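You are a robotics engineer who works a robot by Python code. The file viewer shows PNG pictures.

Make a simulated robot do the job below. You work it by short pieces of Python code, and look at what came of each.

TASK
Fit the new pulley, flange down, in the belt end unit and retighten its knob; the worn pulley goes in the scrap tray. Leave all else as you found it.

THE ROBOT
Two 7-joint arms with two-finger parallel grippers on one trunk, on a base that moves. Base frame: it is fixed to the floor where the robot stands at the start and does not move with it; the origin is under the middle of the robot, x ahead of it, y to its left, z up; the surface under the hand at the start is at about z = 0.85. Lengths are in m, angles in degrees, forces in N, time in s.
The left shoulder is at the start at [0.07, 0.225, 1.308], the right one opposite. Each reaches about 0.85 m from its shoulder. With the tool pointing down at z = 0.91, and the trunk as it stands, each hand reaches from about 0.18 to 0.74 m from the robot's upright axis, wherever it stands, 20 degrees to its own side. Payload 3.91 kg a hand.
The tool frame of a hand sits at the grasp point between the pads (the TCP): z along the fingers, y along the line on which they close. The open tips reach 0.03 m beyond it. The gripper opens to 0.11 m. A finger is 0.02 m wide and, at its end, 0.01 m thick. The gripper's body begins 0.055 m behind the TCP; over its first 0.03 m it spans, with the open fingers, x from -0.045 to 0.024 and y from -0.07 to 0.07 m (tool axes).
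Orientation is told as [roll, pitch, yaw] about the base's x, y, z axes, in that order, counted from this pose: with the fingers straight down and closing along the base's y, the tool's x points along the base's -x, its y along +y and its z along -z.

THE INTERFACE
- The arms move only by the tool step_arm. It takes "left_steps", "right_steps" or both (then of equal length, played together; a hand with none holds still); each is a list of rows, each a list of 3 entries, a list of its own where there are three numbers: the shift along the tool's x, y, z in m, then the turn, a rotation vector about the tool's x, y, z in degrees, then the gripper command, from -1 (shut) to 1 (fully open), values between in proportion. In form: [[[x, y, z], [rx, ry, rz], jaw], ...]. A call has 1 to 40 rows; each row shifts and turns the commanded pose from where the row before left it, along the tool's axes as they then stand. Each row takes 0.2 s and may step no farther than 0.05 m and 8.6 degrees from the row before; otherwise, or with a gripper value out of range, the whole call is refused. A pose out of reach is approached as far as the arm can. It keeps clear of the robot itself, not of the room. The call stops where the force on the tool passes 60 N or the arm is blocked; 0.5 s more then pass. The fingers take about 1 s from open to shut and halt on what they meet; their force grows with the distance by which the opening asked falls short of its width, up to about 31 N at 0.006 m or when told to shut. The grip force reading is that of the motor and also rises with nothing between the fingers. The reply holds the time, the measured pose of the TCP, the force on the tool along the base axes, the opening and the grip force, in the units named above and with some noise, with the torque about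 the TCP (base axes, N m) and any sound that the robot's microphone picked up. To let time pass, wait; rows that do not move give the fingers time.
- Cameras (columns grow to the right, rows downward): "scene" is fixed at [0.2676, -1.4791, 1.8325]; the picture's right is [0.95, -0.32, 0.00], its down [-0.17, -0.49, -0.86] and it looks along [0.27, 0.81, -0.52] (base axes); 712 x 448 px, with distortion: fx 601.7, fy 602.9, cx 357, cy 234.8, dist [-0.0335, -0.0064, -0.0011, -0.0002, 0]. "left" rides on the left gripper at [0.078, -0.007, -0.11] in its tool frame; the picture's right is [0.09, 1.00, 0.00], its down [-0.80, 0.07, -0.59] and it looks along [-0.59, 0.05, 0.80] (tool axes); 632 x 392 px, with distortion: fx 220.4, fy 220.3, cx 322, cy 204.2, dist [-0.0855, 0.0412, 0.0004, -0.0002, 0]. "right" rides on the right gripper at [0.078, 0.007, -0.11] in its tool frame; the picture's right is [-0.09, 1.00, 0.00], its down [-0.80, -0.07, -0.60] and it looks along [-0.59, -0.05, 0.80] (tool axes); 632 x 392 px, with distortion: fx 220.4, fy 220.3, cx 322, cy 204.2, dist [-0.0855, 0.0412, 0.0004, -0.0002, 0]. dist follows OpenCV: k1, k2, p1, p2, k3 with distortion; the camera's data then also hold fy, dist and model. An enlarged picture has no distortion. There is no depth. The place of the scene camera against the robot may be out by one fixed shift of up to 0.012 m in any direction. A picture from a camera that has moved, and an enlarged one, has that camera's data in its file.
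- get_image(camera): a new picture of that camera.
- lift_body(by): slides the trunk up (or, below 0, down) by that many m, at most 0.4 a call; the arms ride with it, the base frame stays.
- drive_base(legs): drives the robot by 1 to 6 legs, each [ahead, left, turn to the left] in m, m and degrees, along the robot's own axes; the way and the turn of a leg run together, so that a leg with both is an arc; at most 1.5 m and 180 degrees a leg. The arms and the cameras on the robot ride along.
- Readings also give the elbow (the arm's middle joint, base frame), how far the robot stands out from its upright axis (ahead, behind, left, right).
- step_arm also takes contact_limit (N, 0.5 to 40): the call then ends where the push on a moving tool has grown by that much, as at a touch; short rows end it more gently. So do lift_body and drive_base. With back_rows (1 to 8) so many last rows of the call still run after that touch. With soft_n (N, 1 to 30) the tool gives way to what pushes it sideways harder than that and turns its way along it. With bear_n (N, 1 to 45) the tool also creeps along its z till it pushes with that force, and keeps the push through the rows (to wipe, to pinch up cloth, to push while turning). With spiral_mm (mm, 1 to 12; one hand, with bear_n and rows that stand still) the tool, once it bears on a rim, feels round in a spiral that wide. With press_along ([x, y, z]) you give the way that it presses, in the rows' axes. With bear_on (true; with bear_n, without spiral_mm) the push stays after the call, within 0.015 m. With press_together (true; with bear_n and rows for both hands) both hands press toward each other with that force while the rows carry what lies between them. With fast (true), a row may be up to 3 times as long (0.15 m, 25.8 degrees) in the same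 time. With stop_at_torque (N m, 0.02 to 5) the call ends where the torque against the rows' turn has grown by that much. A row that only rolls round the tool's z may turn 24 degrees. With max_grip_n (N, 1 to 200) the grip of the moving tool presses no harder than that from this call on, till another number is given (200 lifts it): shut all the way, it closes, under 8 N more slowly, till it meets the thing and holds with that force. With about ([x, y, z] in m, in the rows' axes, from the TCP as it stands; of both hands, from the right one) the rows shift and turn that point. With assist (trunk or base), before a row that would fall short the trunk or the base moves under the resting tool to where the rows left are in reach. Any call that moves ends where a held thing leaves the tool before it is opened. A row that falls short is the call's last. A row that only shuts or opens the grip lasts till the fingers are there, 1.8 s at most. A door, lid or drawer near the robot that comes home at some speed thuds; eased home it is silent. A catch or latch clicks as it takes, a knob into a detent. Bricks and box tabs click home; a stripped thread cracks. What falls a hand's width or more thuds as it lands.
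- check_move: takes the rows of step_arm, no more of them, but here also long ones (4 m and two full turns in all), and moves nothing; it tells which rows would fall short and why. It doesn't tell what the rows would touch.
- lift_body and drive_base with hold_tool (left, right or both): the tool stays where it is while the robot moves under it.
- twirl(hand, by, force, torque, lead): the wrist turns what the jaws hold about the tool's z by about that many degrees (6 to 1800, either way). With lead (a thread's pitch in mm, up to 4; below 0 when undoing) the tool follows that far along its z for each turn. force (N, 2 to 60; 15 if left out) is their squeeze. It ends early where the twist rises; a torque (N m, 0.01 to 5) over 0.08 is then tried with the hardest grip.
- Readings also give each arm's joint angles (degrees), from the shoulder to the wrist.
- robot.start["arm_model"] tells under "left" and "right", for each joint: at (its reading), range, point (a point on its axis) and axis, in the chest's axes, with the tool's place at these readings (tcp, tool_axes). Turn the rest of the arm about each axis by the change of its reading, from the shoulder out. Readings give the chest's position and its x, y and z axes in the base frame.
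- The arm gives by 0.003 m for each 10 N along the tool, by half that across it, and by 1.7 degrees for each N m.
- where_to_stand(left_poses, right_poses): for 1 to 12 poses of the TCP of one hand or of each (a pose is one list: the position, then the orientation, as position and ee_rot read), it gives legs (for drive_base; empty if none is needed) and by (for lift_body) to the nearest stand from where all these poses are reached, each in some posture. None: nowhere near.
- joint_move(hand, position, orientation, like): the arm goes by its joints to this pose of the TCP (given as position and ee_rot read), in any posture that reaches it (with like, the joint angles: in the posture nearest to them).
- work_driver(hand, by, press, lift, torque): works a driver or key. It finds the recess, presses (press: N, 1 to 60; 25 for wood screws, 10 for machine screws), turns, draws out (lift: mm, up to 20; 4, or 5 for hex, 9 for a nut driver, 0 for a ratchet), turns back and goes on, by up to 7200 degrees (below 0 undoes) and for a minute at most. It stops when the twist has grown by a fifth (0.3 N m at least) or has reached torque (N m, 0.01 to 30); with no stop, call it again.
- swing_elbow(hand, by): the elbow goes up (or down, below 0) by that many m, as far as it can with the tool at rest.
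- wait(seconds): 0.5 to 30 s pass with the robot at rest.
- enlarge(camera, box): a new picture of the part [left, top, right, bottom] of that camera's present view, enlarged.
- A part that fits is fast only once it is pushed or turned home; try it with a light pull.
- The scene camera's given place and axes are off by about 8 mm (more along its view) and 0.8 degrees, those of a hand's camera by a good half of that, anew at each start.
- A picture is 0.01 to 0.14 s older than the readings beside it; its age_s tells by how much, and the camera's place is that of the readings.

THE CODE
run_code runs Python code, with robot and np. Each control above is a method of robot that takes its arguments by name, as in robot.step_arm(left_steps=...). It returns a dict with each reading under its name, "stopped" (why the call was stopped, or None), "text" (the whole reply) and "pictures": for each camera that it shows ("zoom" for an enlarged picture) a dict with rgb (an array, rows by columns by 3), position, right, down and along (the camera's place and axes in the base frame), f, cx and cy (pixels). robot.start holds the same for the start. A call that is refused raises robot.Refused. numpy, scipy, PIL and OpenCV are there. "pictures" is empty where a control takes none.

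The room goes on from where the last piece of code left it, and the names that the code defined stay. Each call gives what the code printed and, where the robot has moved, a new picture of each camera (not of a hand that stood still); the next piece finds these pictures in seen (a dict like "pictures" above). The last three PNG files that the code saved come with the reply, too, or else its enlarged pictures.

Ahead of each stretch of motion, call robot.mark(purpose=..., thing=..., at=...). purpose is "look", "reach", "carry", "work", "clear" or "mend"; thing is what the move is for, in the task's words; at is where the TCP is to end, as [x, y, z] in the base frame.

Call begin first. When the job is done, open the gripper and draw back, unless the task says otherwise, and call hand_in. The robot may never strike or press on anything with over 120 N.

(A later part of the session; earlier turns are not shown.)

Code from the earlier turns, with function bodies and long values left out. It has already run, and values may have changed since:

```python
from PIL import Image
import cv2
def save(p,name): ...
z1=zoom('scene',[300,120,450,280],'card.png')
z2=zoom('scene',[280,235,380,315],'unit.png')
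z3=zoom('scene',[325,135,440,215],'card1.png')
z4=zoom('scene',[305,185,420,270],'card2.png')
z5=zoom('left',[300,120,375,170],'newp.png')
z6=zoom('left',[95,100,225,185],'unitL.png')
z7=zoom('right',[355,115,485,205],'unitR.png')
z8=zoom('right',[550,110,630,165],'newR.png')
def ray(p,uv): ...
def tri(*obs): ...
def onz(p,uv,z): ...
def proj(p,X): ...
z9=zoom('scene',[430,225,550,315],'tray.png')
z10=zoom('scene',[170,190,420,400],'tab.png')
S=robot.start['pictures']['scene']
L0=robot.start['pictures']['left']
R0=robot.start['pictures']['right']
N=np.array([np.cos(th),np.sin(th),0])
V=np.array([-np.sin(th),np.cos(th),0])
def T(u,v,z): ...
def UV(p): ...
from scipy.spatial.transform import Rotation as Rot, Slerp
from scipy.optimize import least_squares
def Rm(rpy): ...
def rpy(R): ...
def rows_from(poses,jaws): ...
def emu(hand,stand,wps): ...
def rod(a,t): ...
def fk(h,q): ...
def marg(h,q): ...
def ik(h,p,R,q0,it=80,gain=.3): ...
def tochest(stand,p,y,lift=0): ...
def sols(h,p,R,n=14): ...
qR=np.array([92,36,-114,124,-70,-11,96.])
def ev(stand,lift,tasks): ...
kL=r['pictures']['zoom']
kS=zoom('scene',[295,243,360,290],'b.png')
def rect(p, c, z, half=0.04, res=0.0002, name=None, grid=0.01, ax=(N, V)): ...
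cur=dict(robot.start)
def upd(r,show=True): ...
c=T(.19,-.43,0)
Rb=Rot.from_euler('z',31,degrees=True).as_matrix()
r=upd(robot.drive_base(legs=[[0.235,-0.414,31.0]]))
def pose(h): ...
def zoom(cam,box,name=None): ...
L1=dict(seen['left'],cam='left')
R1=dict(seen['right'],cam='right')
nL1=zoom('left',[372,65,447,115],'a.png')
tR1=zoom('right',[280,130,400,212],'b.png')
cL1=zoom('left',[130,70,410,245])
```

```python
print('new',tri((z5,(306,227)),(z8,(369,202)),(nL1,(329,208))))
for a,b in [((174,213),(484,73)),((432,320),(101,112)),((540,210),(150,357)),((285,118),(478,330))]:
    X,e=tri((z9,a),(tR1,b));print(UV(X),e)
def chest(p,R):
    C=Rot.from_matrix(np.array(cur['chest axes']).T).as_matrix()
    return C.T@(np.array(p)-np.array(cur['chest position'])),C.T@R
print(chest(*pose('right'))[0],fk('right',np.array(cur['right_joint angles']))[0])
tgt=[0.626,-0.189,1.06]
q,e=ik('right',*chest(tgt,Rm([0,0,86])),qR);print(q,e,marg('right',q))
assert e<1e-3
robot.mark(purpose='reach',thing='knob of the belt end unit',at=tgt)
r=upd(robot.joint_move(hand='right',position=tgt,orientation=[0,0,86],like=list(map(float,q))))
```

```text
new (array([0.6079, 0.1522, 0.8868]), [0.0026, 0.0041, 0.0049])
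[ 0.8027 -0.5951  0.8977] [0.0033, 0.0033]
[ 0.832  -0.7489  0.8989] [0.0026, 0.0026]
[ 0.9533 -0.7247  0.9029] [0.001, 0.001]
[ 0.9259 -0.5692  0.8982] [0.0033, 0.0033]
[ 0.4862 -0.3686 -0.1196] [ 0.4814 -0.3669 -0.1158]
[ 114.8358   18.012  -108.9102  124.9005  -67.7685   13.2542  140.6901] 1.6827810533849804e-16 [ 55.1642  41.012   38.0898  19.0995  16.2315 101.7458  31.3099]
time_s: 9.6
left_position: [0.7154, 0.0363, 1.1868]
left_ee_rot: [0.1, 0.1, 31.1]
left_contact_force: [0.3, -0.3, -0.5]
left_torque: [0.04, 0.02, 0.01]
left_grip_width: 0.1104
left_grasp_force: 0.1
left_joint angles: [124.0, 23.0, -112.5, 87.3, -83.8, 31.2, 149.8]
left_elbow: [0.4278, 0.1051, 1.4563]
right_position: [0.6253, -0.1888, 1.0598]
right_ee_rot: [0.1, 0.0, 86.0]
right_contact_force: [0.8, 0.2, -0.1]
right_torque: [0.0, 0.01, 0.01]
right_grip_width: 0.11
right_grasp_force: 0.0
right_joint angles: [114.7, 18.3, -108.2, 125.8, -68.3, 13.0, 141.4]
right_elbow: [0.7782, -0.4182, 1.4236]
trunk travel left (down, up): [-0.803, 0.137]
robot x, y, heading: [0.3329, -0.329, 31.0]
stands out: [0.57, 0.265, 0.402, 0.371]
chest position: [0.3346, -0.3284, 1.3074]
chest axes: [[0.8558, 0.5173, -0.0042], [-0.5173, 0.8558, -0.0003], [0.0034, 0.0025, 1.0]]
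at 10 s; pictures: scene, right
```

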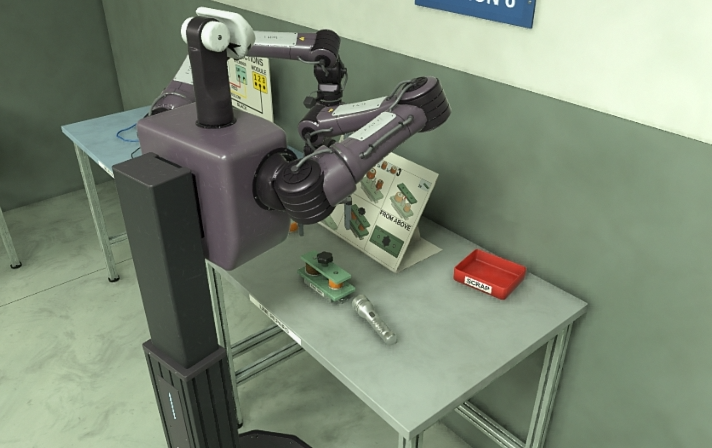

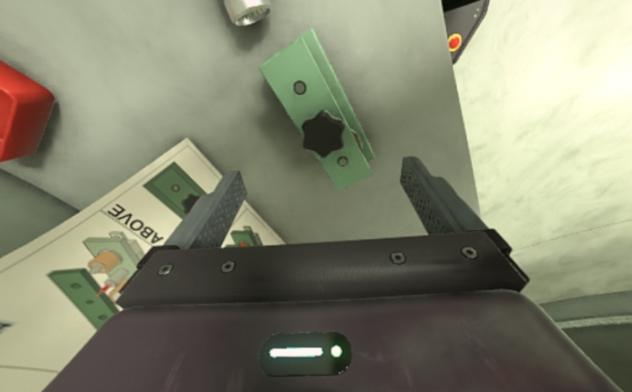

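```python
R2=dict(seen['right'],cam='right')
uR2a=zoom('right',[240,22,370,112],'a.png')
uR2b=zoom('right',[275,105,400,195],'b.png')
fR2=zoom('right',[170,125,440,250],'c.png')
p,R=pose('right');print(R.T@(R2['position']-p),R.T@R2['right'],R.T@R2['down'],R.T@R2['along']);print(R2['position'],uR2a['position'],uR2b['position'])
```

```text
[ 0.0768  0.006  -0.1102] [-0.0888  0.996   0.0011] [-0.8016 -0.0708 -0.5937] [-0.5913 -0.0537  0.8046]
[ 0.6141 -0.265   1.17  ] [ 0.6141 -0.265   1.17  ] [ 0.6141 -0.265   1.17  ]
at 10 s; pictures: a.png, b.png, c.png
```

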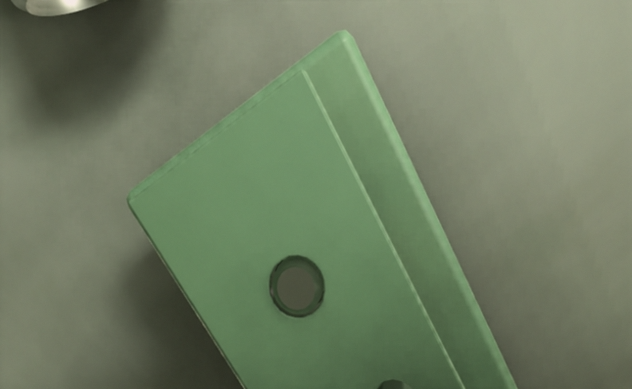

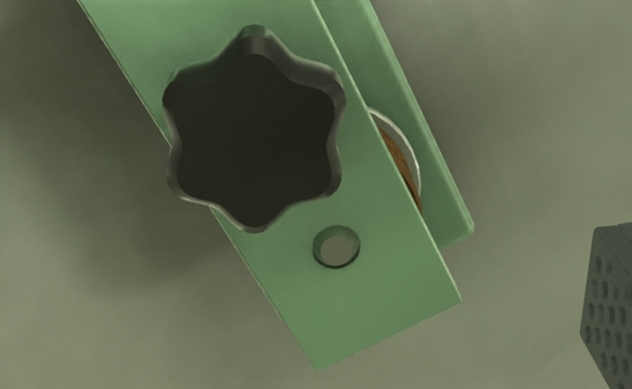

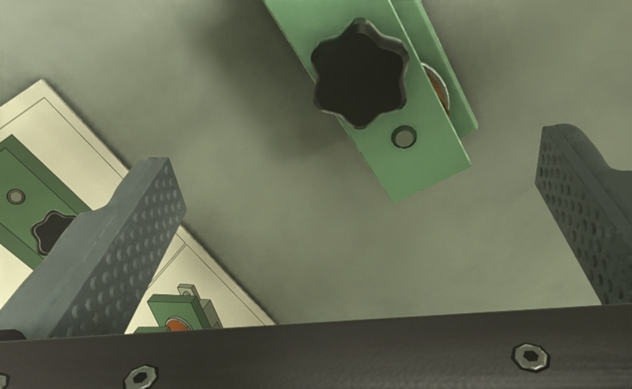

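```python
fRa=zoom('right',[205,160,275,204]);fRb=zoom('right',[375,148,445,192])
fLa=zoom('left',[205,152,275,196]);fLb=zoom('left',[365,164,435,208])
Image.fromarray(np.vstack([fRa['rgb'],fRb['rgb']]).astype(np.uint8)).save('a.png')
Image.fromarray(np.vstack([fLa['rgb'],fLb['rgb']]).astype(np.uint8)).save('b.png')
cR2=zoom('right',[70,125,270,250],'c.png')
print(fRa['rgb'].shape)
```

```text
(389, 632, 3)
at 10 s; pictures: a.png, b.png, c.png
```

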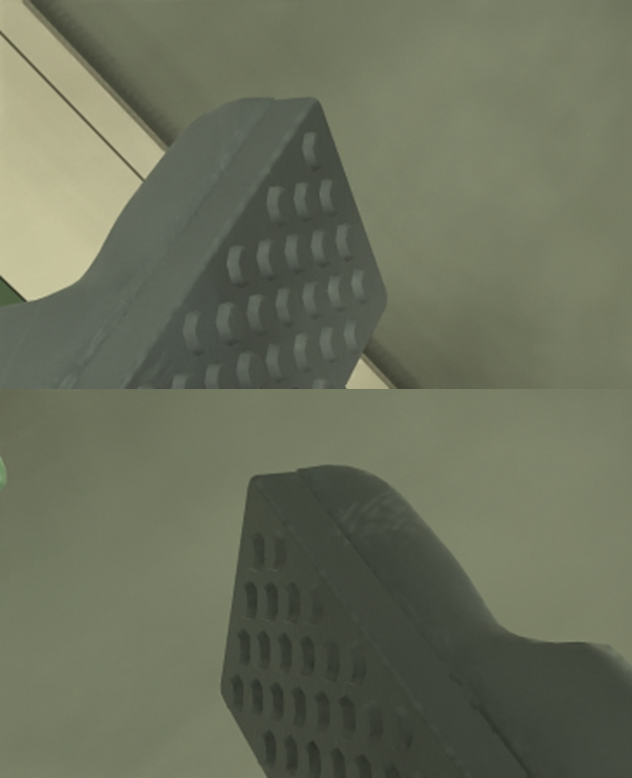

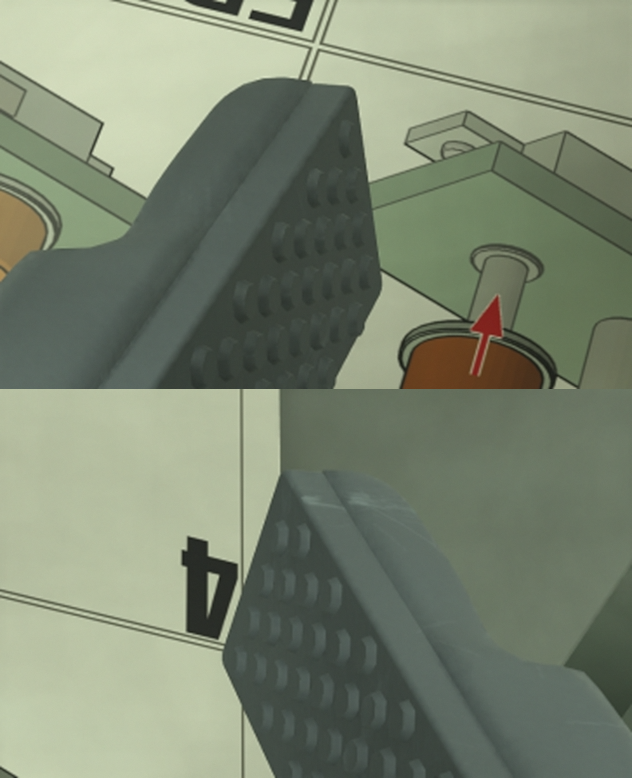

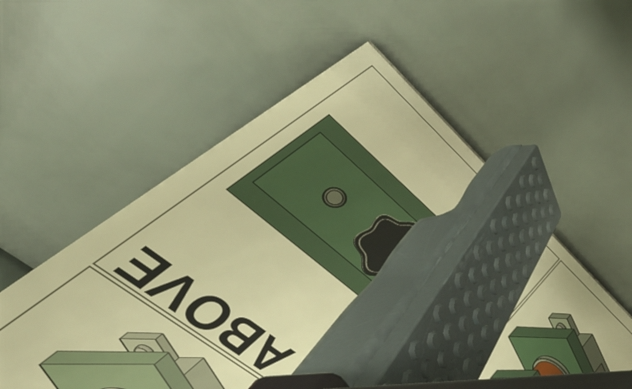

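```python
def Cax(p):
    return Rot.from_matrix(np.array([p['right'],p['down'],p['along']]).T).as_matrix()
def mount(h):
    s=1 if h=='right' else -1;a=np.radians(5.07)*s;b=np.radians(36.4)
    Rz=Rot.from_euler('z',a).as_matrix()
    M=Rz@np.array([[0,1,0],[-np.cos(b),0,-np.sin(b)],[-np.sin(b),0,np.cos(b)]]).T
    return Rz@np.array([.078,0,-.11]),M
def toolof(p):
    t,M=mount(p['cam']);R=Cax(p)@M.T;return np.array(p['position'])-R@t,R
for p in (L0,R0,L1,R1,R2): a,b=toolof(p);print(a,rpy(b))
def fl(uv): return (631-uv[0],388-uv[1])
OBS={'pinW':[(kS,(234,135)),(z6,(369,219)),(kL,(595,82)),(z7,(430,207)),(uR2b,(337,249))],
'pinO':[(kS,(435,275)),(uR2a,(296,288))],
'A':[(kS,(99,123)),(z6,(408,140)),(z7,(506,124)),(uR2b,(462,301))],
'B':[(kS,(233,65)),(z6,(481,250)),(z7,(516,217)),(uR2b,(317,369))],
'C':[(kS,(582,305)),(kL,(141,366)),(z7,(161,350))],
'D':[(kS,(445,371)),(z6,(76,247)),(z7,(131,272)),(uR2a,(303,68))],
'new':[(z5,(306,227)),(z8,(369,202)),(nL1,(329,208))],
'c1':[(z4,(526,444)),(cL1,fl((505,355))),(cR2,(372,66))],
'c2':[(z4,(363,338)),(cL1,fl((331,316))),(cR2,(559,261))],
'c4':[(z4,(82,164)),(cL1,fl((46,238)))],
'c5':[(z4,(608,245)),(cL1,fl((569,241))),(cR2,(92,265))],
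'c6':[(z4,(521,322)),(cL1,fl((480,303))),(cR2,(334,197))],
'knob':[(kS,(329,118)),(kL,(277,222)),(uR2b,(251,141))],
}
FING={'right':[(fRa,(317,96),1,-1),(fRa,(389,300),-1,-1),(fRb,(249,86),1,1),(fRb,(219,303),-1,1)],
'left':[(fLa,(355,85),1,-1),(fLa,(382,288),-1,-1),(fLb,(283,80),1,1),(fLb,(221,268),-1,1)]}
CAL={c:np.zeros(6) for c in ('scene','left','right')}
def fix(p,cal=None):
    x=(cal or CAL)[p['cam']];C=Cax(p);C2=C@Rot.from_rotvec(x[3:]).as_matrix()
    q=dict(p);q['position']=np.array(p['position'])+C@x[:3];q['right'],q['down'],q['along']=C2.T;return q
PT={}
def BA(verbose=True):
    names=[k for k in OBS if len(OBS[k])>1];cams=list(CAL)
    x0=np.r_[np.zeros(18),0.0105,0.03,0.055,np.concatenate([tri(*OBS[k])[0] for k in names])]
    def res(x,lab=None):
        cal={c:x[6*i:6*i+6] for i,c in enumerate(cams)};out=[]
        for c in cams:
            s=1 if c=='scene' else .5
            out+=list(cal[c][:3]/(.007*s))+list(cal[c][3:]/np.radians(.6*s))
        out+=[(x[18]-.0105)/.001,(x[19]-.03)/.002,(x[20]-.055)/.0005]
        for i,k in enumerate(names):
            X=x[21+3*i:24+3*i]
            for p,uv in OBS[k]:
                d=np.linalg.norm(X-p['position']);sig=np.hypot(1.2,p['f']*np.hypot(.0003/d,.0005))
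                e=(proj(fix(p,cal),X)-uv)/sig;out+=list(e)
                if lab is not None and np.abs(e).max()>2: lab.append((k,p['cam'],uv,e.round(1)))
        for h in FING:
            for p,uv,sx,sy in FING[h]:
                t,R=toolof(p);e=(proj(fix(p,cal),t+R@np.array([sx*x[18],sy*x[20],x[19]]))-uv)/3;out+=list(e)
                if lab is not None and np.abs(e).max()>2: lab.append((h,uv,e.round(1)))
        return np.array(out)
    s=least_squares(res,x0,x_scale=1e-3);sd=np.sqrt(np.diag(np.linalg.inv(s.jac.T@s.jac)))
    for i,c in enumerate(cams): CAL[c]=s.x[6*i:6*i+6];print(c,CAL[c][:3],np.degrees(CAL[c][3:]))
    print('finger',s.x[18:21],'cost',2*s.cost,len(s.fun)-len(s.x))
    for i,k in enumerate(names):
        PT[k]=s.x[21+3*i:24+3*i]
        if verbose: print(k,PT[k],UV(PT[k]),sd[21+3*i:24+3*i])
    lab=[];res(s.x,lab);print(lab)
BA()
```

```text
[0.519  0.1145 1.1883] [-0.0079  0.0878  0.004 ]
[ 0.4921 -0.3695  1.1879] [ 0.1118 -0.0731 -0.0372]
[0.7175 0.0346 1.1885] [ 0.1705  0.0677 31.0427]
[ 0.9437 -0.3934  1.1863] [ 0.161   0.1649 31.2101]
[ 0.6264 -0.1879  1.06  ] [ 0.0326 -0.0164 85.9725]
scene [ 0.0027  0.0032 -0.0153] [-0.0238  0.2688 -0.6723]
left [-0.0006 -0.0008 -0.0044] [0.0635 0.5124 0.2759]
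right [0.0013 0.0006 0.006 ] [ 0.4561 -0.2172 -0.1834]
finger [0.0097 0.0298 0.0555] cost 199.2380191599833 61
pinW [ 0.6071 -0.1475  0.9274] [ 0.5133 -0.3562  0.9274] [0.0003 0.0004 0.0018]
pinO [ 0.641  -0.2331  0.928 ] [ 0.5141 -0.4482  0.928 ] [0.0004 0.0005 0.0022]
A [ 0.5736 -0.1242  0.9249] [ 0.4904 -0.3224  0.9249] [0.0003 0.0005 0.0018]
B [ 0.6174 -0.1075  0.9253] [ 0.5373 -0.3226  0.9253] [0.0004 0.0005 0.0018]
C [ 0.6754 -0.2562  0.9247] [ 0.5379 -0.4821  0.9247] [0.0005 0.0006 0.0019]
D [ 0.631  -0.2734  0.9239] [ 0.4903 -0.4822  0.9239] [0.0004 0.0004 0.0019]
new [0.6061 0.1558 0.879 ] [ 0.6215 -0.0728  0.879 ] [0.0006 0.0005 0.0018]
c1 [ 0.8323 -0.1781  0.8595] [ 0.7124 -0.4658  0.8595] [0.0008 0.0006 0.0022]
c2 [ 0.7821 -0.0532  0.8615] [ 0.7105 -0.3312  0.8615] [0.0008 0.0009 0.0023]
c4 [0.6845 0.1972 0.8588] [ 0.7096 -0.0625  0.8588] [0.0012 0.0024 0.0037]
c5 [ 0.8896 -0.1555  0.9727] [ 0.774  -0.4653  0.9727] [0.001  0.0006 0.0019]
c6 [ 0.8433 -0.1371  0.9102] [ 0.7374 -0.4315  0.9102] [0.0009 0.0006 0.0021]
knob [ 0.6246 -0.1905  0.9558] [ 0.5141 -0.4026  0.9558] [0.0003 0.0005 0.0018]
[('c1', 'left', (126, 33), array([ 5.2, -4.1])), ('c1', 'right', (372, 66), array([-4.6,  0.9])), ('c5', 'scene', (608, 245), array([ 3.9, -6.6])), ('c5', 'right', (92, 265), array([ 2. , -2.1])), ('c6', 'scene', (521, 322), array([-1.5,  2.1]))]
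at 10 s; pictures: none, as the robot has not moved
```

```python
def sheet(items,name,h=16,s=5,cols=6):
    tiles=[]
    for lab,p,uv in items:
        M=np.array([[s,0,s*(h-uv[0])],[0,s,s*(h-uv[1])]],float)
        t=cv2.warpAffine(np.asarray(p['rgb']).astype(np.uint8),M,(2*h*s,2*h*s),flags=cv2.INTER_CUBIC)
        t=cv2.normalize(t,None,0,255,cv2.NORM_MINMAX)
        cv2.drawMarker(t,(h*s,h*s),(255,0,0),cv2.MARKER_CROSS,9,1);cv2.putText(t,lab,(2,12),0,.4,(255,255,0),1);t[-1]=0;t[:,-1]=0;tiles.append(t)
    while len(tiles)%cols: tiles.append(np.zeros_like(tiles[0]))
    Image.fromarray(np.vstack([np.hstack(tiles[i:i+cols]) for i in range(0,len(tiles),cols)])).save(name)
OBS['c5'][0]=(z4,(622,219))
sheet([(k+str(i),p,uv) for k in OBS if k[0]=='c' for i,(p,uv) in enumerate(OBS[k])],'a.png')
sheet([(k+str(i),p,uv) for k in 'ABCD' for i,(p,uv) in enumerate(OBS[k])],'b.png')
sheet([(k+str(i),p,uv) for k in ['pinW','pinO','new'] for i,(p,uv) in enumerate(OBS[k])],'c.png',h=40,s=2)
```

```text
at 10 s; pictures: a.png, b.png, c.png
```

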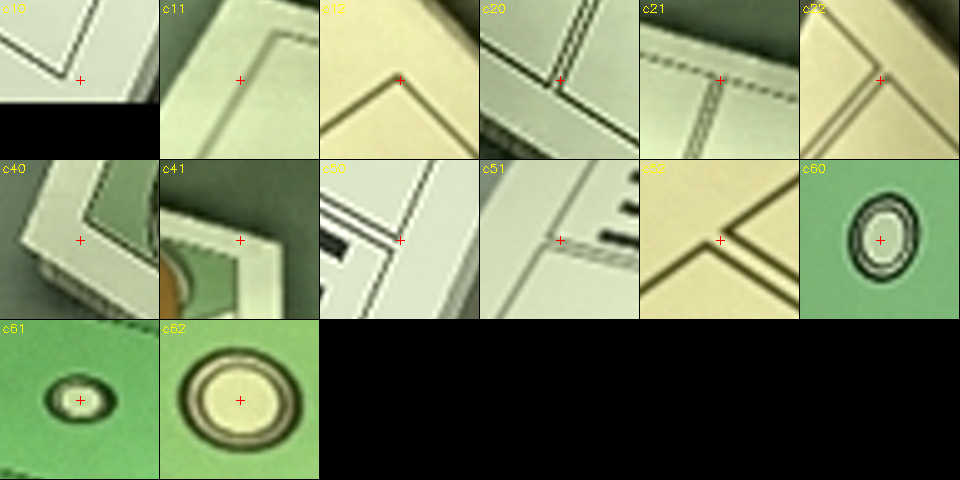

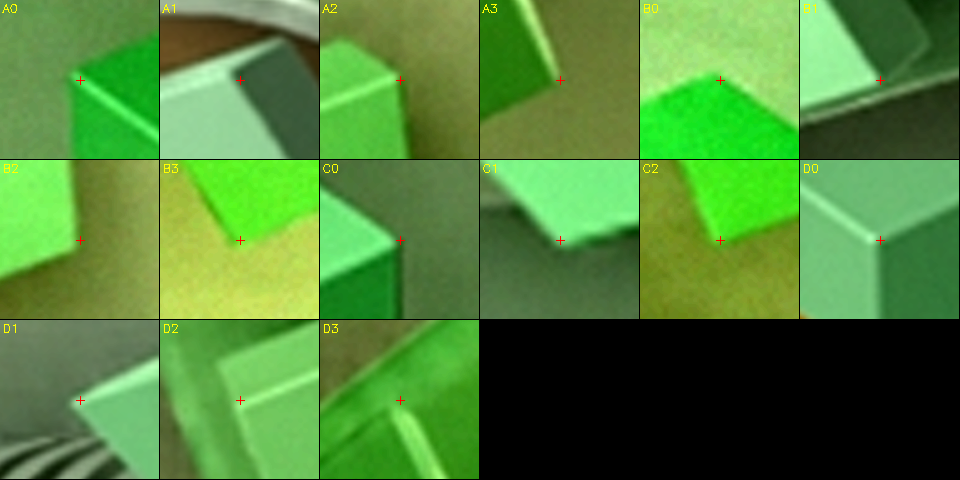

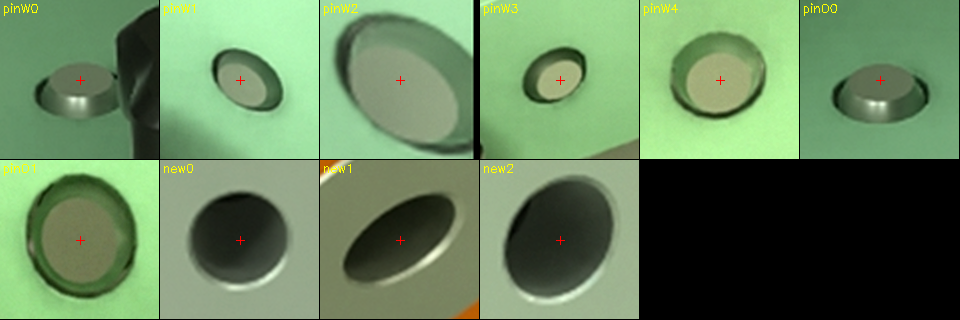

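```python
def adj(k,i,du,dv):
    p,uv=OBS[k][i];OBS[k][i]=(p,(uv[0]+du,uv[1]+dv))
for a in [('c1',0,-3,-.6),('c1',1,7,-9.2),('c1',2,-.3,-.8),('c2',0,-1.2,2),('c2',1,-.8,-.6),('c2',2,.6,-1.8),('c4',0,1.2,-4),('c4',1,-.4,3.8),('c5',0,-1,.8),('c5',1,-2.6,.2),('c5',2,-.8,-.6),('c6',0,.8,-.6),('pinW',0,.5,.5),('pinW',1,1,2.2),('pinW',2,1.5,3.5),('pinW',4,-.5,1.2),('pinO',0,1,.5),('new',0,-.5,0),('new',1,1.5,-.5),('A',0,-1,-1),('A',1,-1,-1),('A',2,-.6,-.4),('B',0,-.8,-1.4),('B',2,-.5,1),('D',0,-.6,0),('D',1,-1,.5),('D',2,-.6,1),('D',3,-1,1)]: adj(*a)
BA()
mid=(PT['pinW']+PT['pinO'])/2;print(mid)
Image.fromarray(np.hstack([rect(fix(p),mid,PT['knob'][2],half=.03,res=.00015) for p in (uR2b,kS,kL)])).save('a.png')
print(tri((fix(z2),(173,198)),(fix(z6),(455,73)),(fix(z7),(460,62))))
# heights on the knob's axis from the scene view
def zat(p,uv,xy):
    o,d=ray(fix(p),uv);t=((np.array(xy[:2])-o[:2])@d[:2])/(d[:2]@d[:2]);return o+t*d
o,d=ray(fix(kS),(330,170));hd=np.r_[d[:2],0]/np.linalg.norm(d[:2])
print(zat(kS,(350,201),mid-.021*hd),zat(kS,(333,229),mid-.0095*hd),zat(kS,(445,396),PT['D']))
```

```text
scene [0.0064 0.0025 0.004 ] [-0.1137  0.1521  0.229 ]
left [-0.0005 -0.0007 -0.0051] [0.0179 0.4772 0.2409]
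right [0.0014 0.0007 0.0053] [ 0.4282 -0.2312 -0.1261]
finger [0.0097 0.0295 0.0556] cost 26.893031959625112 61
pinW [ 0.6076 -0.1475  0.9284] [ 0.5138 -0.3563  0.9284] [0.0003 0.0004 0.0018]
pinO [ 0.6409 -0.2332  0.9282] [ 0.5139 -0.4483  0.9282] [0.0004 0.0005 0.0022]
A [ 0.5735 -0.1246  0.9261] [ 0.4902 -0.3227  0.9261] [0.0003 0.0005 0.0018]
B [ 0.6176 -0.1078  0.9263] [ 0.5374 -0.3229  0.9263] [0.0004 0.0005 0.0018]
C [ 0.6753 -0.2564  0.9256] [ 0.5377 -0.4823  0.9256] [0.0005 0.0006 0.0019]
D [ 0.6309 -0.2734  0.9254] [ 0.4902 -0.4822  0.9254] [0.0004 0.0004 0.0019]
new [0.6061 0.1554 0.8803] [ 0.6215 -0.0732  0.8803] [0.0006 0.0005 0.0018]
c1 [ 0.8293 -0.1788  0.8598] [ 0.7093 -0.4654  0.8598] [0.0008 0.0006 0.0022]
c2 [ 0.7819 -0.0538  0.8601] [ 0.7101 -0.3317  0.8601] [0.0008 0.0009 0.0023]
c4 [0.6877 0.1995 0.8591] [ 0.7134 -0.0615  0.8591] [0.0012 0.0024 0.0037]
c5 [ 0.8902 -0.1558  0.9743] [ 0.7744 -0.4658  0.9743] [0.001  0.0006 0.0019]
c6 [ 0.8436 -0.1374  0.9096] [ 0.7376 -0.4319  0.9096] [0.0009 0.0006 0.0021]
knob [ 0.6246 -0.1908  0.9566] [ 0.5141 -0.4028  0.9566] [0.0003 0.0005 0.0018]
[]
[ 0.6242 -0.1904  0.9283]
(array([ 0.5616, -0.1246,  0.8807]), [0.0006, 0.001, 0.0009])
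[ 0.6232 -0.2119  0.9431] [ 0.6214 -0.1994  0.9262] [ 0.6308 -0.2734  0.9175]
at 10 s; pictures: a.png
```

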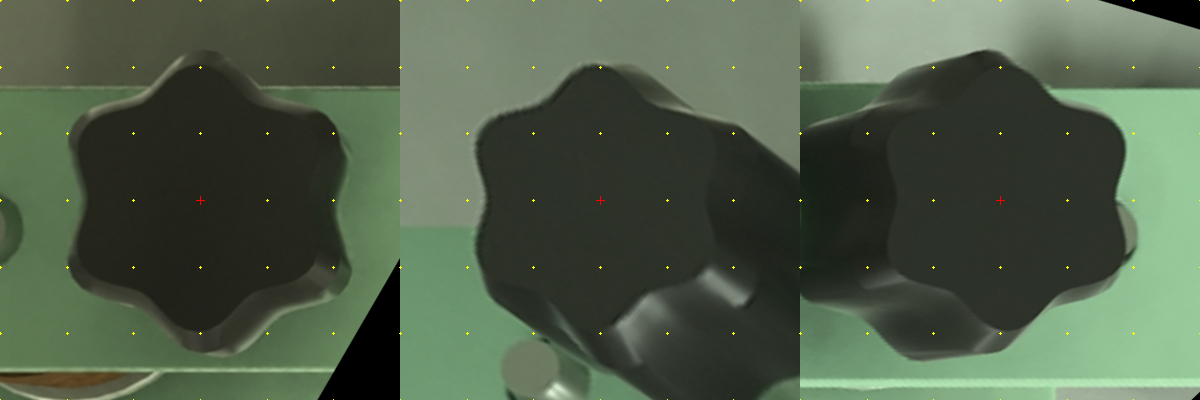

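```python
def img(cam):
    p=robot.get_image(camera=cam)['pictures'][cam];p['cam']=cam;return p
def where(h,n=1):
    a=[toolof(img(h)) for i in range(n)]
    return np.mean([x[0] for x in a],0),Rot.from_matrix([x[1] for x in a]).mean().as_matrix()
def J(w): return float(np.clip(w/0.055-1,-1,1))
JAW={'left':1.,'right':1.}
def plan(h,wps,start=None,v=0.04,w=7.5,acc=.012,blend=0.03):
    # wps: (position, rpy or None, jaw or None); rounded corners, eased speed
    p0,Ra=start or pose(h)
    P=[p0];Rs=[Ra];Jw=[JAW[h]]
    for p,o,j in wps:
        P.append(np.array(p,float));Rs.append(Rs[-1] if o is None else (Rm(o) if np.ndim(o)==1 else o));Jw.append(Jw[-1] if j is None else j)
    P=np.array(P);rr=Rot.from_matrix(Rs)
    seg=np.maximum(np.linalg.norm(np.diff(P,axis=0),axis=1),np.degrees((rr[:-1].inv()*rr[1:]).magnitude())*v/w)+1e-6
    s=np.r_[0,np.cumsum(seg)];Lt=s[-1];sl=Slerp(s,rr)
    n=1
    while True:
        k=np.arange(n);sp=np.minimum(v,acc*np.minimum(k+.7,n-k-.3))
        if sp.sum()>=Lt: break
        n+=1
    ss=np.minimum(np.cumsum(sp)*Lt/sp.sum(),Lt);poses=[(p0,Ra)];jaws=[]
    for x in ss:
        b=min(blend,x,Lt-x);xs=np.clip(x+np.linspace(-b,b,9),0,Lt)
        poses.append((np.array([np.interp(xs,s,P[:,i]).mean() for i in range(3)]),sl(xs).mean().as_matrix()));jaws.append(np.interp(x,s,Jw))
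    return rows_from(poses,jaws),poses
def brief(h):
    print(h,'t',cur['time_s'],'p',cur[h+'_position'],'r',cur[h+'_ee_rot'],'F',cur[h+'_contact_force'],'T',cur[h+'_torque'],'w',cur[h+'_grip_width'],cur[h+'_grasp_force'],'q',cur[h+'_joint angles'],'stop',cur['stopped'])
def step(h,rows,**kw):
    r=upd(robot.step_arm(**{h+'_steps':rows},**kw),False);JAW[h]=rows[-1][2];brief(h)
    ex=[l for l in r['text'].split('\n') if not l.startswith(('time_s','left_','right_','trunk travel','robot x','stands out','chest '))]
    if ex: print('  ',ex)
    return r
def move(h,wps,tail=0,pl={},**kw):
    rows,_=plan(h,wps,**pl);rows+=[[[0,0,0],[0,0,0],rows[-1][2]]]*tail
    return step(h,rows,**kw)
def grip(h,j,n=1,**kw): return step(h,[[[0,0,0],[0,0,0],float(j)]]*n,**kw)
def mark(pu,thing,at): robot.mark(purpose=pu,thing=thing,at=[float(a) for a in at])
for i in range(3): a,b=where('right');print(a,rpy(b))
K=np.array([0.6243,-0.1904,0.965])
mark('reach','knob of the belt end unit',K)
move('right',[(K,[0,0,83],J(.058))],tail=1,pl=dict(start=where('right',2),v=.03,acc=.008))
kR3=zoom('right',[255,110,395,200],'a.png');kS3=zoom('scene',[295,235,360,290],'b.png')
a,b=toolof(kR3);print(a,rpy(b))
rect(fix(kR3),K,PT['knob'][2],half=.035,res=.00015,name='c.png');
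```

```text
[ 0.6264 -0.1879  1.06  ] [ 0.0326 -0.0164 85.9725]
[ 0.6264 -0.1879  1.06  ] [ 0.0326 -0.0164 85.9725]
[ 0.6264 -0.1879  1.06  ] [ 0.0326 -0.0164 85.9725]
right t 11.2 p [0.6242, -0.1903, 0.9651] r [0.2, 0.3, 83.3] F [-0.7, 0.1, 0.6] T [0.01, -0.02, -0.04] w 0.0577 0.1 q [103.1, 13.9, -118.2, 120.3, -62.2, -0.9, 140.8] stop None
   ["right joints allow a turn about the tool's z of: [30.0, -280.0]"]
[ 0.6233 -0.1914  0.9665] [ 0.2036  0.3119 83.445 ]
at 11 s; pictures: scene, right, a.png, b.png, c.png
```

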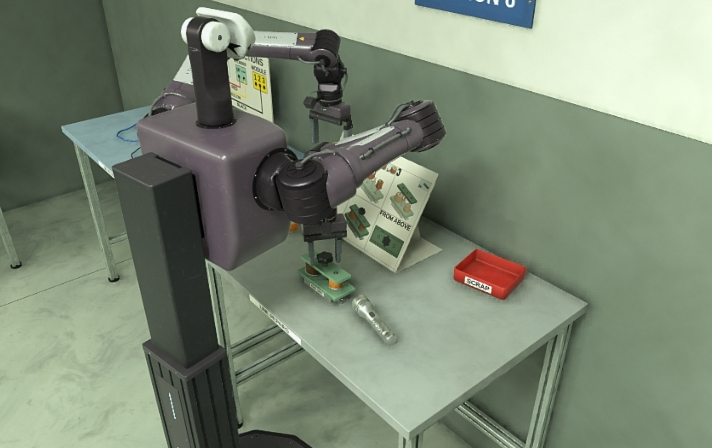

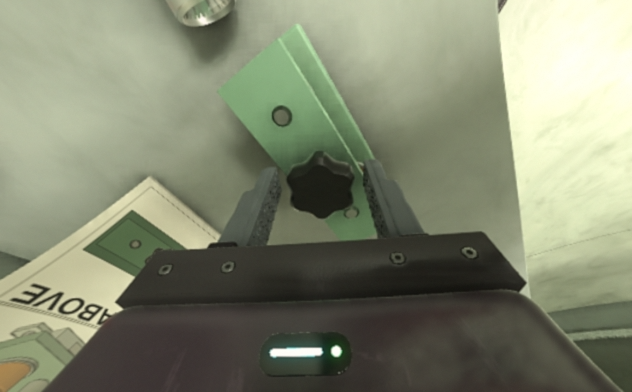

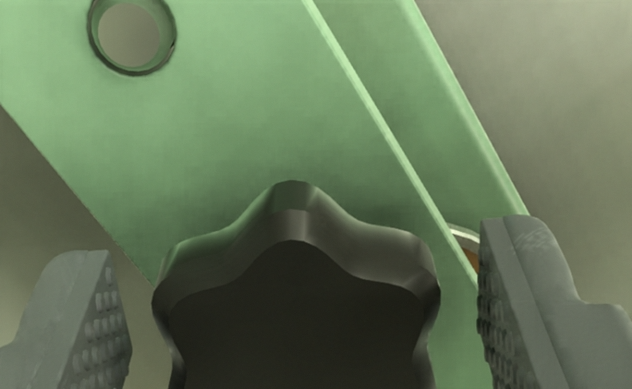

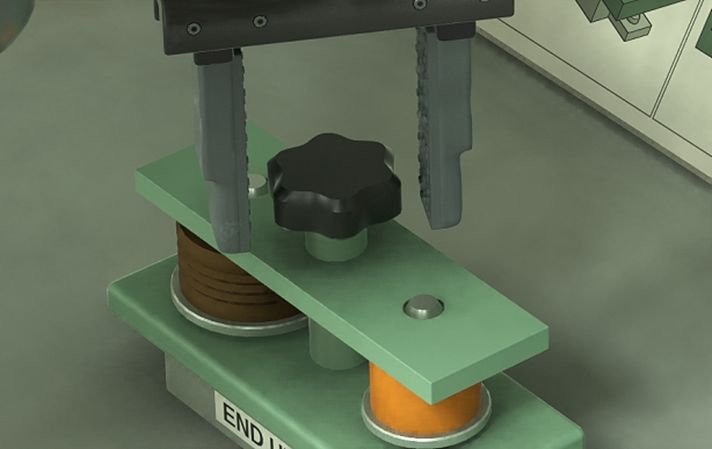

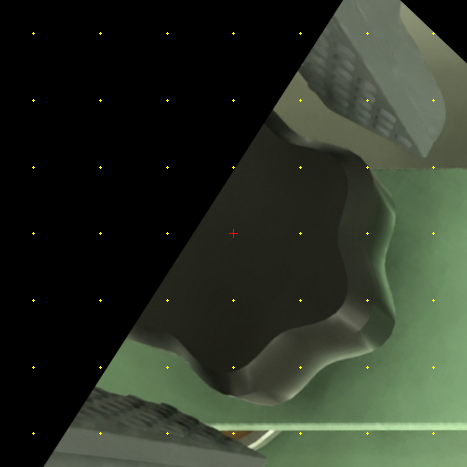

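```python
kR3b=zoom('right',[250,140,390,230],'a.png');pR3=zoom('right',[195,15,365,135],'b.png')
a,b=toolof(kR3b);print(a,rpy(b))
items=[(k,p,tuple(proj(fix(p),PT[k]).round(1))) for k,p in [('pinO',kR3),('pinO',pR3),('pinW',kR3b),('C',pR3),('D',pR3)]]
print([(k,uv) for k,p,uv in items],proj(fix(kR3b),PT['knob']))
sheet(items,'b.png',h=50,s=2,cols=5)
rect(fix(kR3b),K,PT['knob'][2],half=.035,res=.00015,name='c.png');
```

```text
[ 0.6233 -0.1914  0.9665] [ 0.2036  0.3119 83.445 ]
[('pinO', (np.float64(125.0), np.float64(38.6))), ('pinO', (np.float64(321.4), np.float64(336.7))), ('pinW', (np.float64(444.1), np.float64(318.8))), ('C', (np.float64(119.5), np.float64(249.9))), ('D', (np.float64(306.7), np.float64(85.2)))] [310.4023 228.6934]
at 11 s; pictures: a.png, b.png, c.png
```

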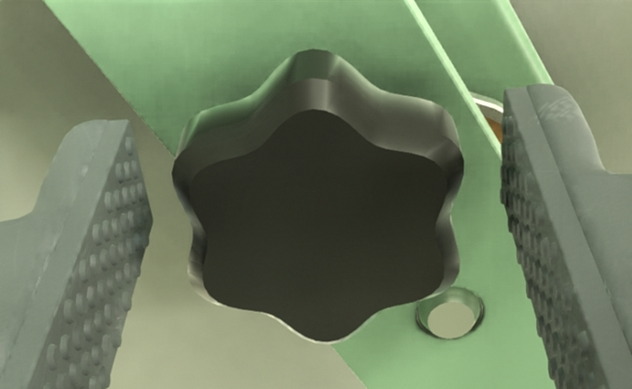

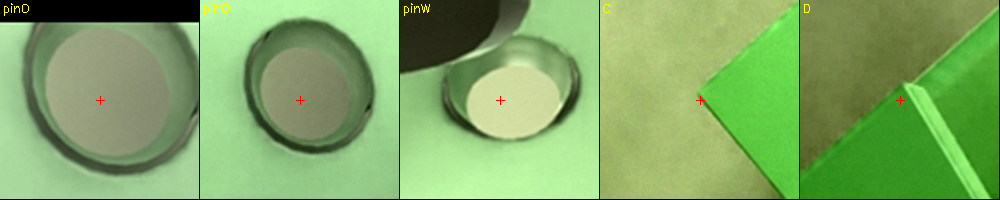

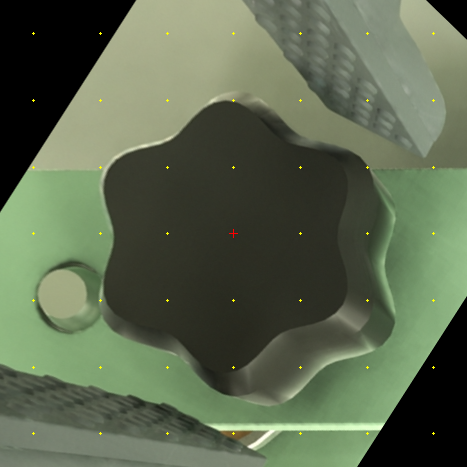

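```python
def from_rect(p,c,z,px,half,res):
    X=np.array([c[0],c[1],z])+(half-px[1]*res)*N+(half-px[0]*res)*V
    return (p,tuple(proj(fix(p),X)))
OBS['pinO'].append((kR3,(128.5,34.6)));OBS['pinW'].append((kR3b,(450.3,320)));OBS['C'].append((pR3,(119,247)));OBS['D'].append((pR3,(308,77)))
new=[from_rect(uR2b,mid,PT['knob'][2],(200,198),.03,.00015),from_rect(kS,mid,PT['knob'][2],(197,198),.03,.00015),from_rect(kL,mid,PT['knob'][2],(205,198),.03,.00015),from_rect(kR3b,K,PT['knob'][2],(226,234),.035,.00015)]
OBS['knob']=new
BA()
mid=(PT['pinW']+PT['pinO'])/2
a,b=toolof(kR3b);print(b.T@(PT['knob']-a),b.T@(mid-a),PT['knob']-a)
```

```text
scene [0.0056 0.0015 0.0031] [-0.158   0.1741  0.3463]
left [-0.0004 -0.0004 -0.0047] [0.0982 0.438  0.2759]
right [0.0013 0.0013 0.006 ] [ 0.5994 -0.2101 -0.0503]
finger [0.0096 0.0292 0.0554] cost 42.69411721734864 71
pinW [ 0.6071 -0.1474  0.9285] [ 0.5134 -0.3561  0.9285] [0.0003 0.0004 0.0017]
pinO [ 0.6405 -0.2332  0.9276] [ 0.5136 -0.4481  0.9276] [0.0004 0.0005 0.0021]
A [ 0.5734 -0.1246  0.926 ] [ 0.4901 -0.3227  0.926 ] [0.0003 0.0004 0.0017]
B [ 0.6175 -0.1079  0.9261] [ 0.5373 -0.323   0.9261] [0.0004 0.0005 0.0017]
C [ 0.675  -0.2565  0.9253] [ 0.5374 -0.4823  0.9253] [0.0004 0.0004 0.0018]
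D [ 0.6306 -0.2737  0.9251] [ 0.4898 -0.4824  0.9251] [0.0003 0.0003 0.0018]
new [0.6061 0.1554 0.8804] [ 0.6214 -0.0733  0.8804] [0.0005 0.0005 0.0017]
c1 [ 0.829  -0.1791  0.8593] [ 0.7089 -0.4656  0.8593] [0.0008 0.0006 0.0021]
c2 [ 0.7818 -0.0541  0.8594] [ 0.7099 -0.3319  0.8594] [0.0008 0.0009 0.0022]
c4 [0.6877 0.1994 0.8589] [ 0.7134 -0.0616  0.8589] [0.0012 0.0024 0.0036]
c5 [ 0.89   -0.1559  0.9736] [ 0.7742 -0.4659  0.9736] [0.0009 0.0006 0.0019]
c6 [ 0.8435 -0.1376  0.9089] [ 0.7374 -0.432   0.9089] [0.0009 0.0006 0.002 ]
knob [ 0.624  -0.1901  0.9575] [ 0.5137 -0.402   0.9575] [0.0003 0.0004 0.0017]
[]
[-0.0014 -0.0006  0.009 ] [-0.0013 -0.0006  0.0384] [ 0.0007  0.0012 -0.009 ]
at 11 s; pictures: none, as the robot has not moved
```

```python
K=np.array([0.6240,-0.1902,0.965])
mark('work','knob of the belt end unit (undo)',K)
step('right',[[[-0.001,-0.0005,0.0012],[0,0,0],J(.05)],[[0,0,0],[0,0,0],-1.]])
print(where('right')[0])
step('right',[[[0,0,0],[0,0,-4],-1.]])
g1=zoom('right',[250,140,390,230],'a.png');print(toolof(g1)[0])
rect(fix(g1),K,PT['knob'][2],half=.035,res=.00015,name='c.png');
```

```text
right t 12.6 p [0.6233, -0.1899, 0.9642] r [0.1, -0.1, 82.9] F [0.0, -0.2, 1.9] T [0.17, 0.27, 0.0] w 0.0435 30.9 q [102.9, 14.1, -118.2, 120.3, -62.1, -1.4, 141.0] stop None
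   ["right joints allow a turn about the tool's z of: [30.0, -280.0]"]
[ 0.6228 -0.1893  0.9654]
right t 13.1 p [0.6233, -0.1899, 0.9643] r [0.3, -0.2, 86.6] F [-1.3, 0.2, 2.3] T [0.11, 0.31, -0.06] w 0.0435 31.1 q [103.1, 13.9, -118.4, 120.3, -61.8, -1.2, 137.5] stop None
   ["right joints allow a turn about the tool's z of: [40.0, -280.0]"]
[ 0.625  -0.1896  0.9663]
at 13 s; pictures: scene, right, a.png, c.png
```

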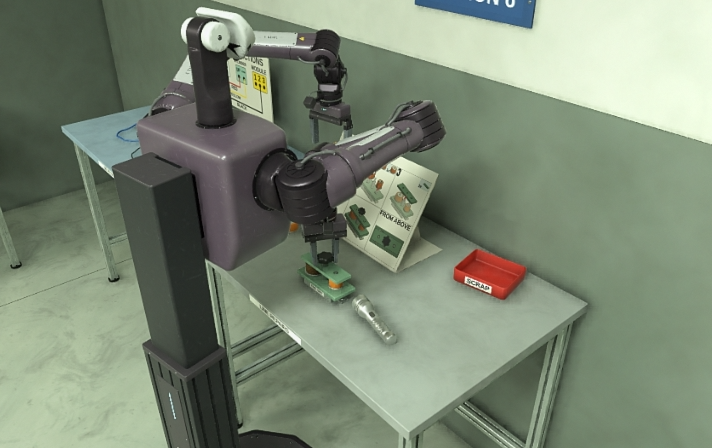

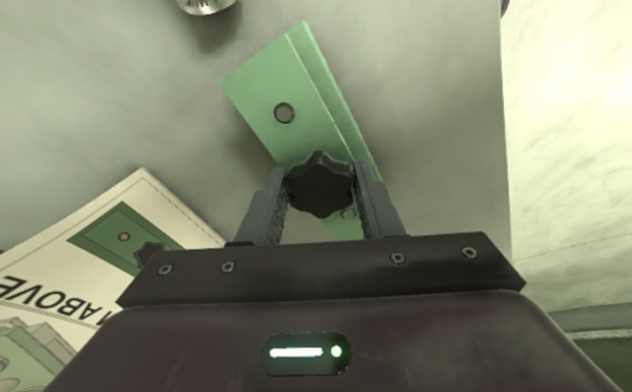

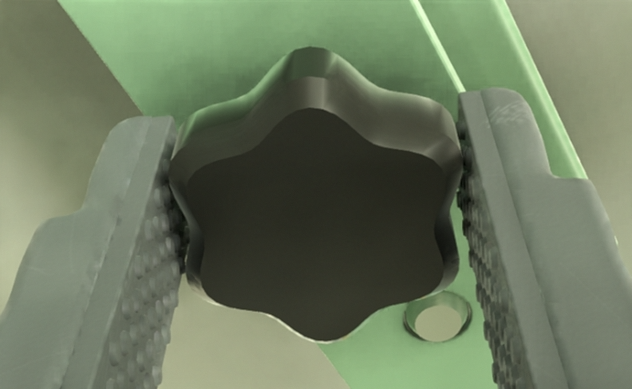

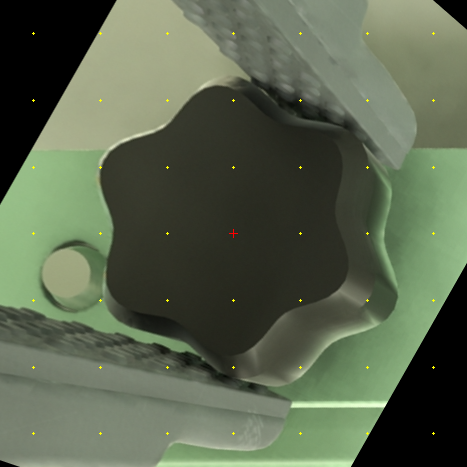

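```python
kS4=zoom('scene',[295,235,360,290])
r=upd(robot.twirl(hand='right',by=-360,force=20,torque=0.6,lead=-1.25))
kS5=zoom('scene',[295,235,360,290],'b.png')
g2=zoom('right',[250,140,390,230],'a.png')
```

```text
time_s: 26.9
left_position: [0.7156, 0.0364, 1.1866]
left_ee_rot: [0.1, 0.1, 31.1]
left_contact_force: [0.5, -0.9, -0.2]
left_mean force: [0.02, -0.1, 0.07]
left_torque: [0.02, 0.02, 0.04]
left_grip_width: 0.1104
left_grasp_force: 0.1
left_joint angles: [124.1, 23.0, -112.5, 87.3, -83.9, 31.3, 149.8]
left_elbow: [0.4255, 0.1069, 1.4609]
right_position: [0.6237, -0.1909, 0.9657]
right_ee_rot: [0.2, -0.2, -92.6]
right_contact_force: [0.2, 0.2, -0.8]
right_mean force: [0.73, -0.24, -1.92]
right_torque: [0.0, 0.04, -0.01]
right_grip_width: 0.0666
right_grasp_force: 0.1
right_joint angles: [110.3, 9.4, -124.3, 121.4, -54.2, 2.1, -39.7]
right_elbow: [0.7703, -0.3677, 1.3991]
trunk travel left (down, up): [-0.802, 0.138]
robot x, y, heading: [0.3329, -0.3289, 31.1]
stands out: [0.571, 0.265, 0.402, 0.334]
chest position: [0.3362, -0.3288, 1.3067]
chest axes: [[0.8558, 0.5173, -0.0044], [-0.5173, 0.8558, -0.0004], [0.0035, 0.0026, 1.0]]
fingers rolled: -360.0
strokes: 3
at 27 s; pictures: scene, right, b.png, a.png
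```

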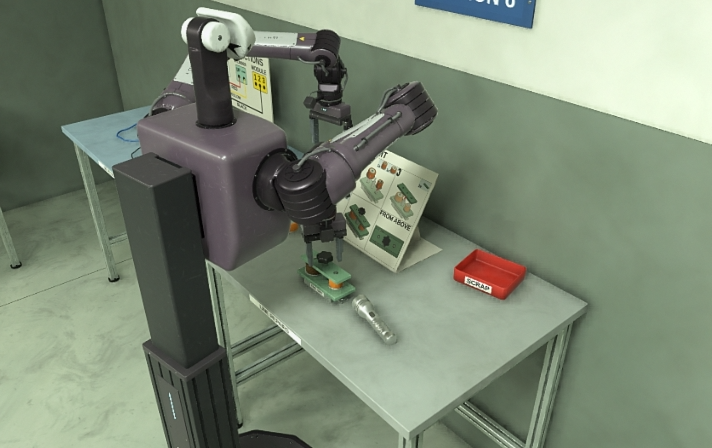

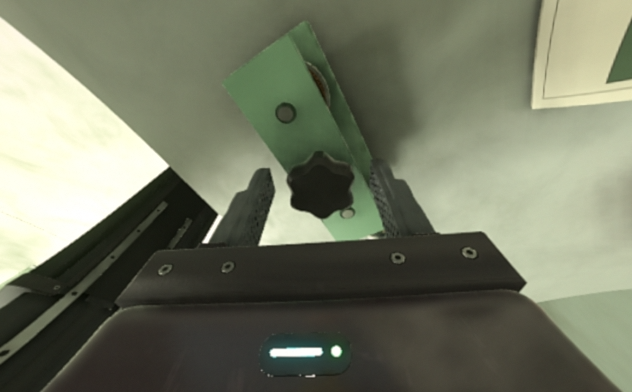

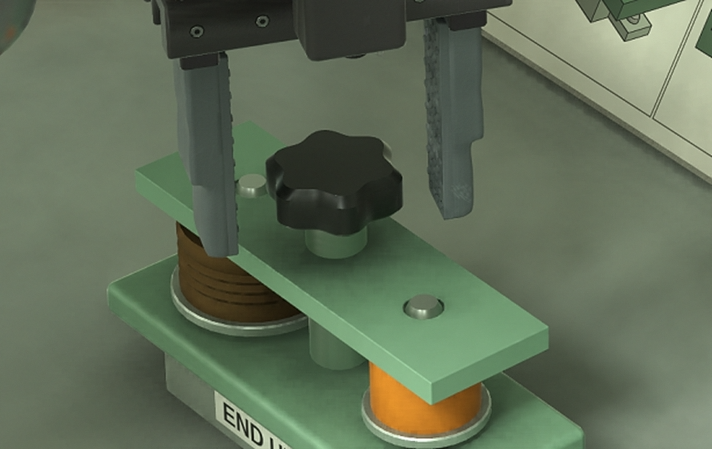

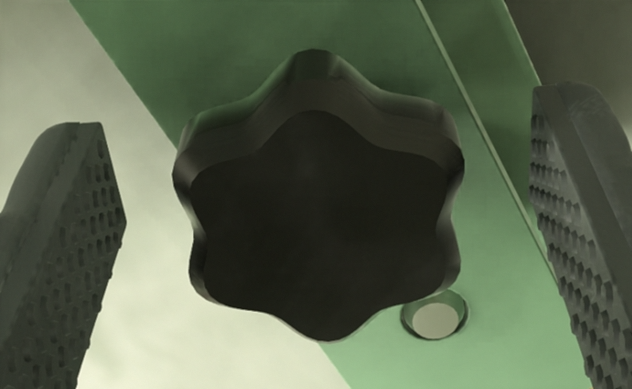

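```python
def shift(pa,pb,box):
    l,t,r_,b=box;A=cv2.GaussianBlur(cv2.cvtColor(pa['rgb'].astype(np.uint8),cv2.COLOR_RGB2GRAY).astype(np.float32),(0,0),1);B=cv2.GaussianBlur(cv2.cvtColor(pb['rgb'].astype(np.uint8),cv2.COLOR_RGB2GRAY).astype(np.float32),(0,0),1)
    M=np.array([[1,0,l],[0,1,t]],np.float32);cc,M=cv2.findTransformECC(A[t:b,l:r_],B,M,cv2.MOTION_TRANSLATION);return M[:,2]-[l,t],cc
ppm=(proj(fix(kS5),PT['knob']+[0,0,.001])-proj(fix(kS5),PT['knob']));print(ppm)
print(shift(kS4,kS5,(285,120,385,175)),shift(kS4,kS5,(300,235,375,270)),shift(kS4,kS5,(400,280,560,410)))
```

```text
[-0.0969 -2.5843]
(array([-0.7538, -3.1924]), 0.9980479267323011) (array([ 0.3866, -3.0942]), 0.9578239569489772) (array([ 0.0848, -0.1011]), 0.9908210831601564)
at 27 s; pictures: none, as the robot has not moved
```

```python
mark('work','knob of the belt end unit (undo)',K+[0,0,.007])
r=upd(robot.twirl(hand='right',by=-1800,force=15,lead=-1.25))
kS6=zoom('scene',[295,235,360,290],'b.png')
g3=zoom('right',[250,140,390,230],'a.png')
```

```text
time_s: 77.6
left_position: [0.7155, 0.0362, 1.1868]
left_ee_rot: [0.2, 0.1, 31.1]
left_contact_force: [-0.3, -0.2, 0.6]
left_torque: [-0.01, -0.01, 0.01]
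left_grip_width: 0.1104
left_grasp_force: 0.1
left_joint angles: [124.2, 22.9, -112.5, 87.2, -84.0, 31.4, 149.7]
left_elbow: [0.4284, 0.1021, 1.4585]
right_position: [0.6244, -0.1903, 0.9746]
right_ee_rot: [0.2, -0.1, 27.9]
right_contact_force: [-0.1, 0.0, -0.1]
right_torque: [0.03, -0.02, 0.0]
right_grip_width: 0.0439
right_grasp_force: 14.1
right_joint angles: [99.8, 16.6, -112.8, 120.9, -67.9, -2.4, -164.8]
right_elbow: [0.7912, -0.4014, 1.3467]
trunk travel left (down, up): [-0.8, 0.14]
robot x, y, heading: [0.3329, -0.329, 31.0]
stands out: [0.57, 0.265, 0.402, 0.363]
chest position: [0.335, -0.329, 1.3054]
chest axes: [[0.8558, 0.5173, -0.0043], [-0.5173, 0.8558, -0.0003], [0.0036, 0.0025, 1.0]]
fingers rolled: -1200.0
strokes: 8
stopped: it has come off its thread and is still held
at 78 s; pictures: scene, right, b.png, a.png
```

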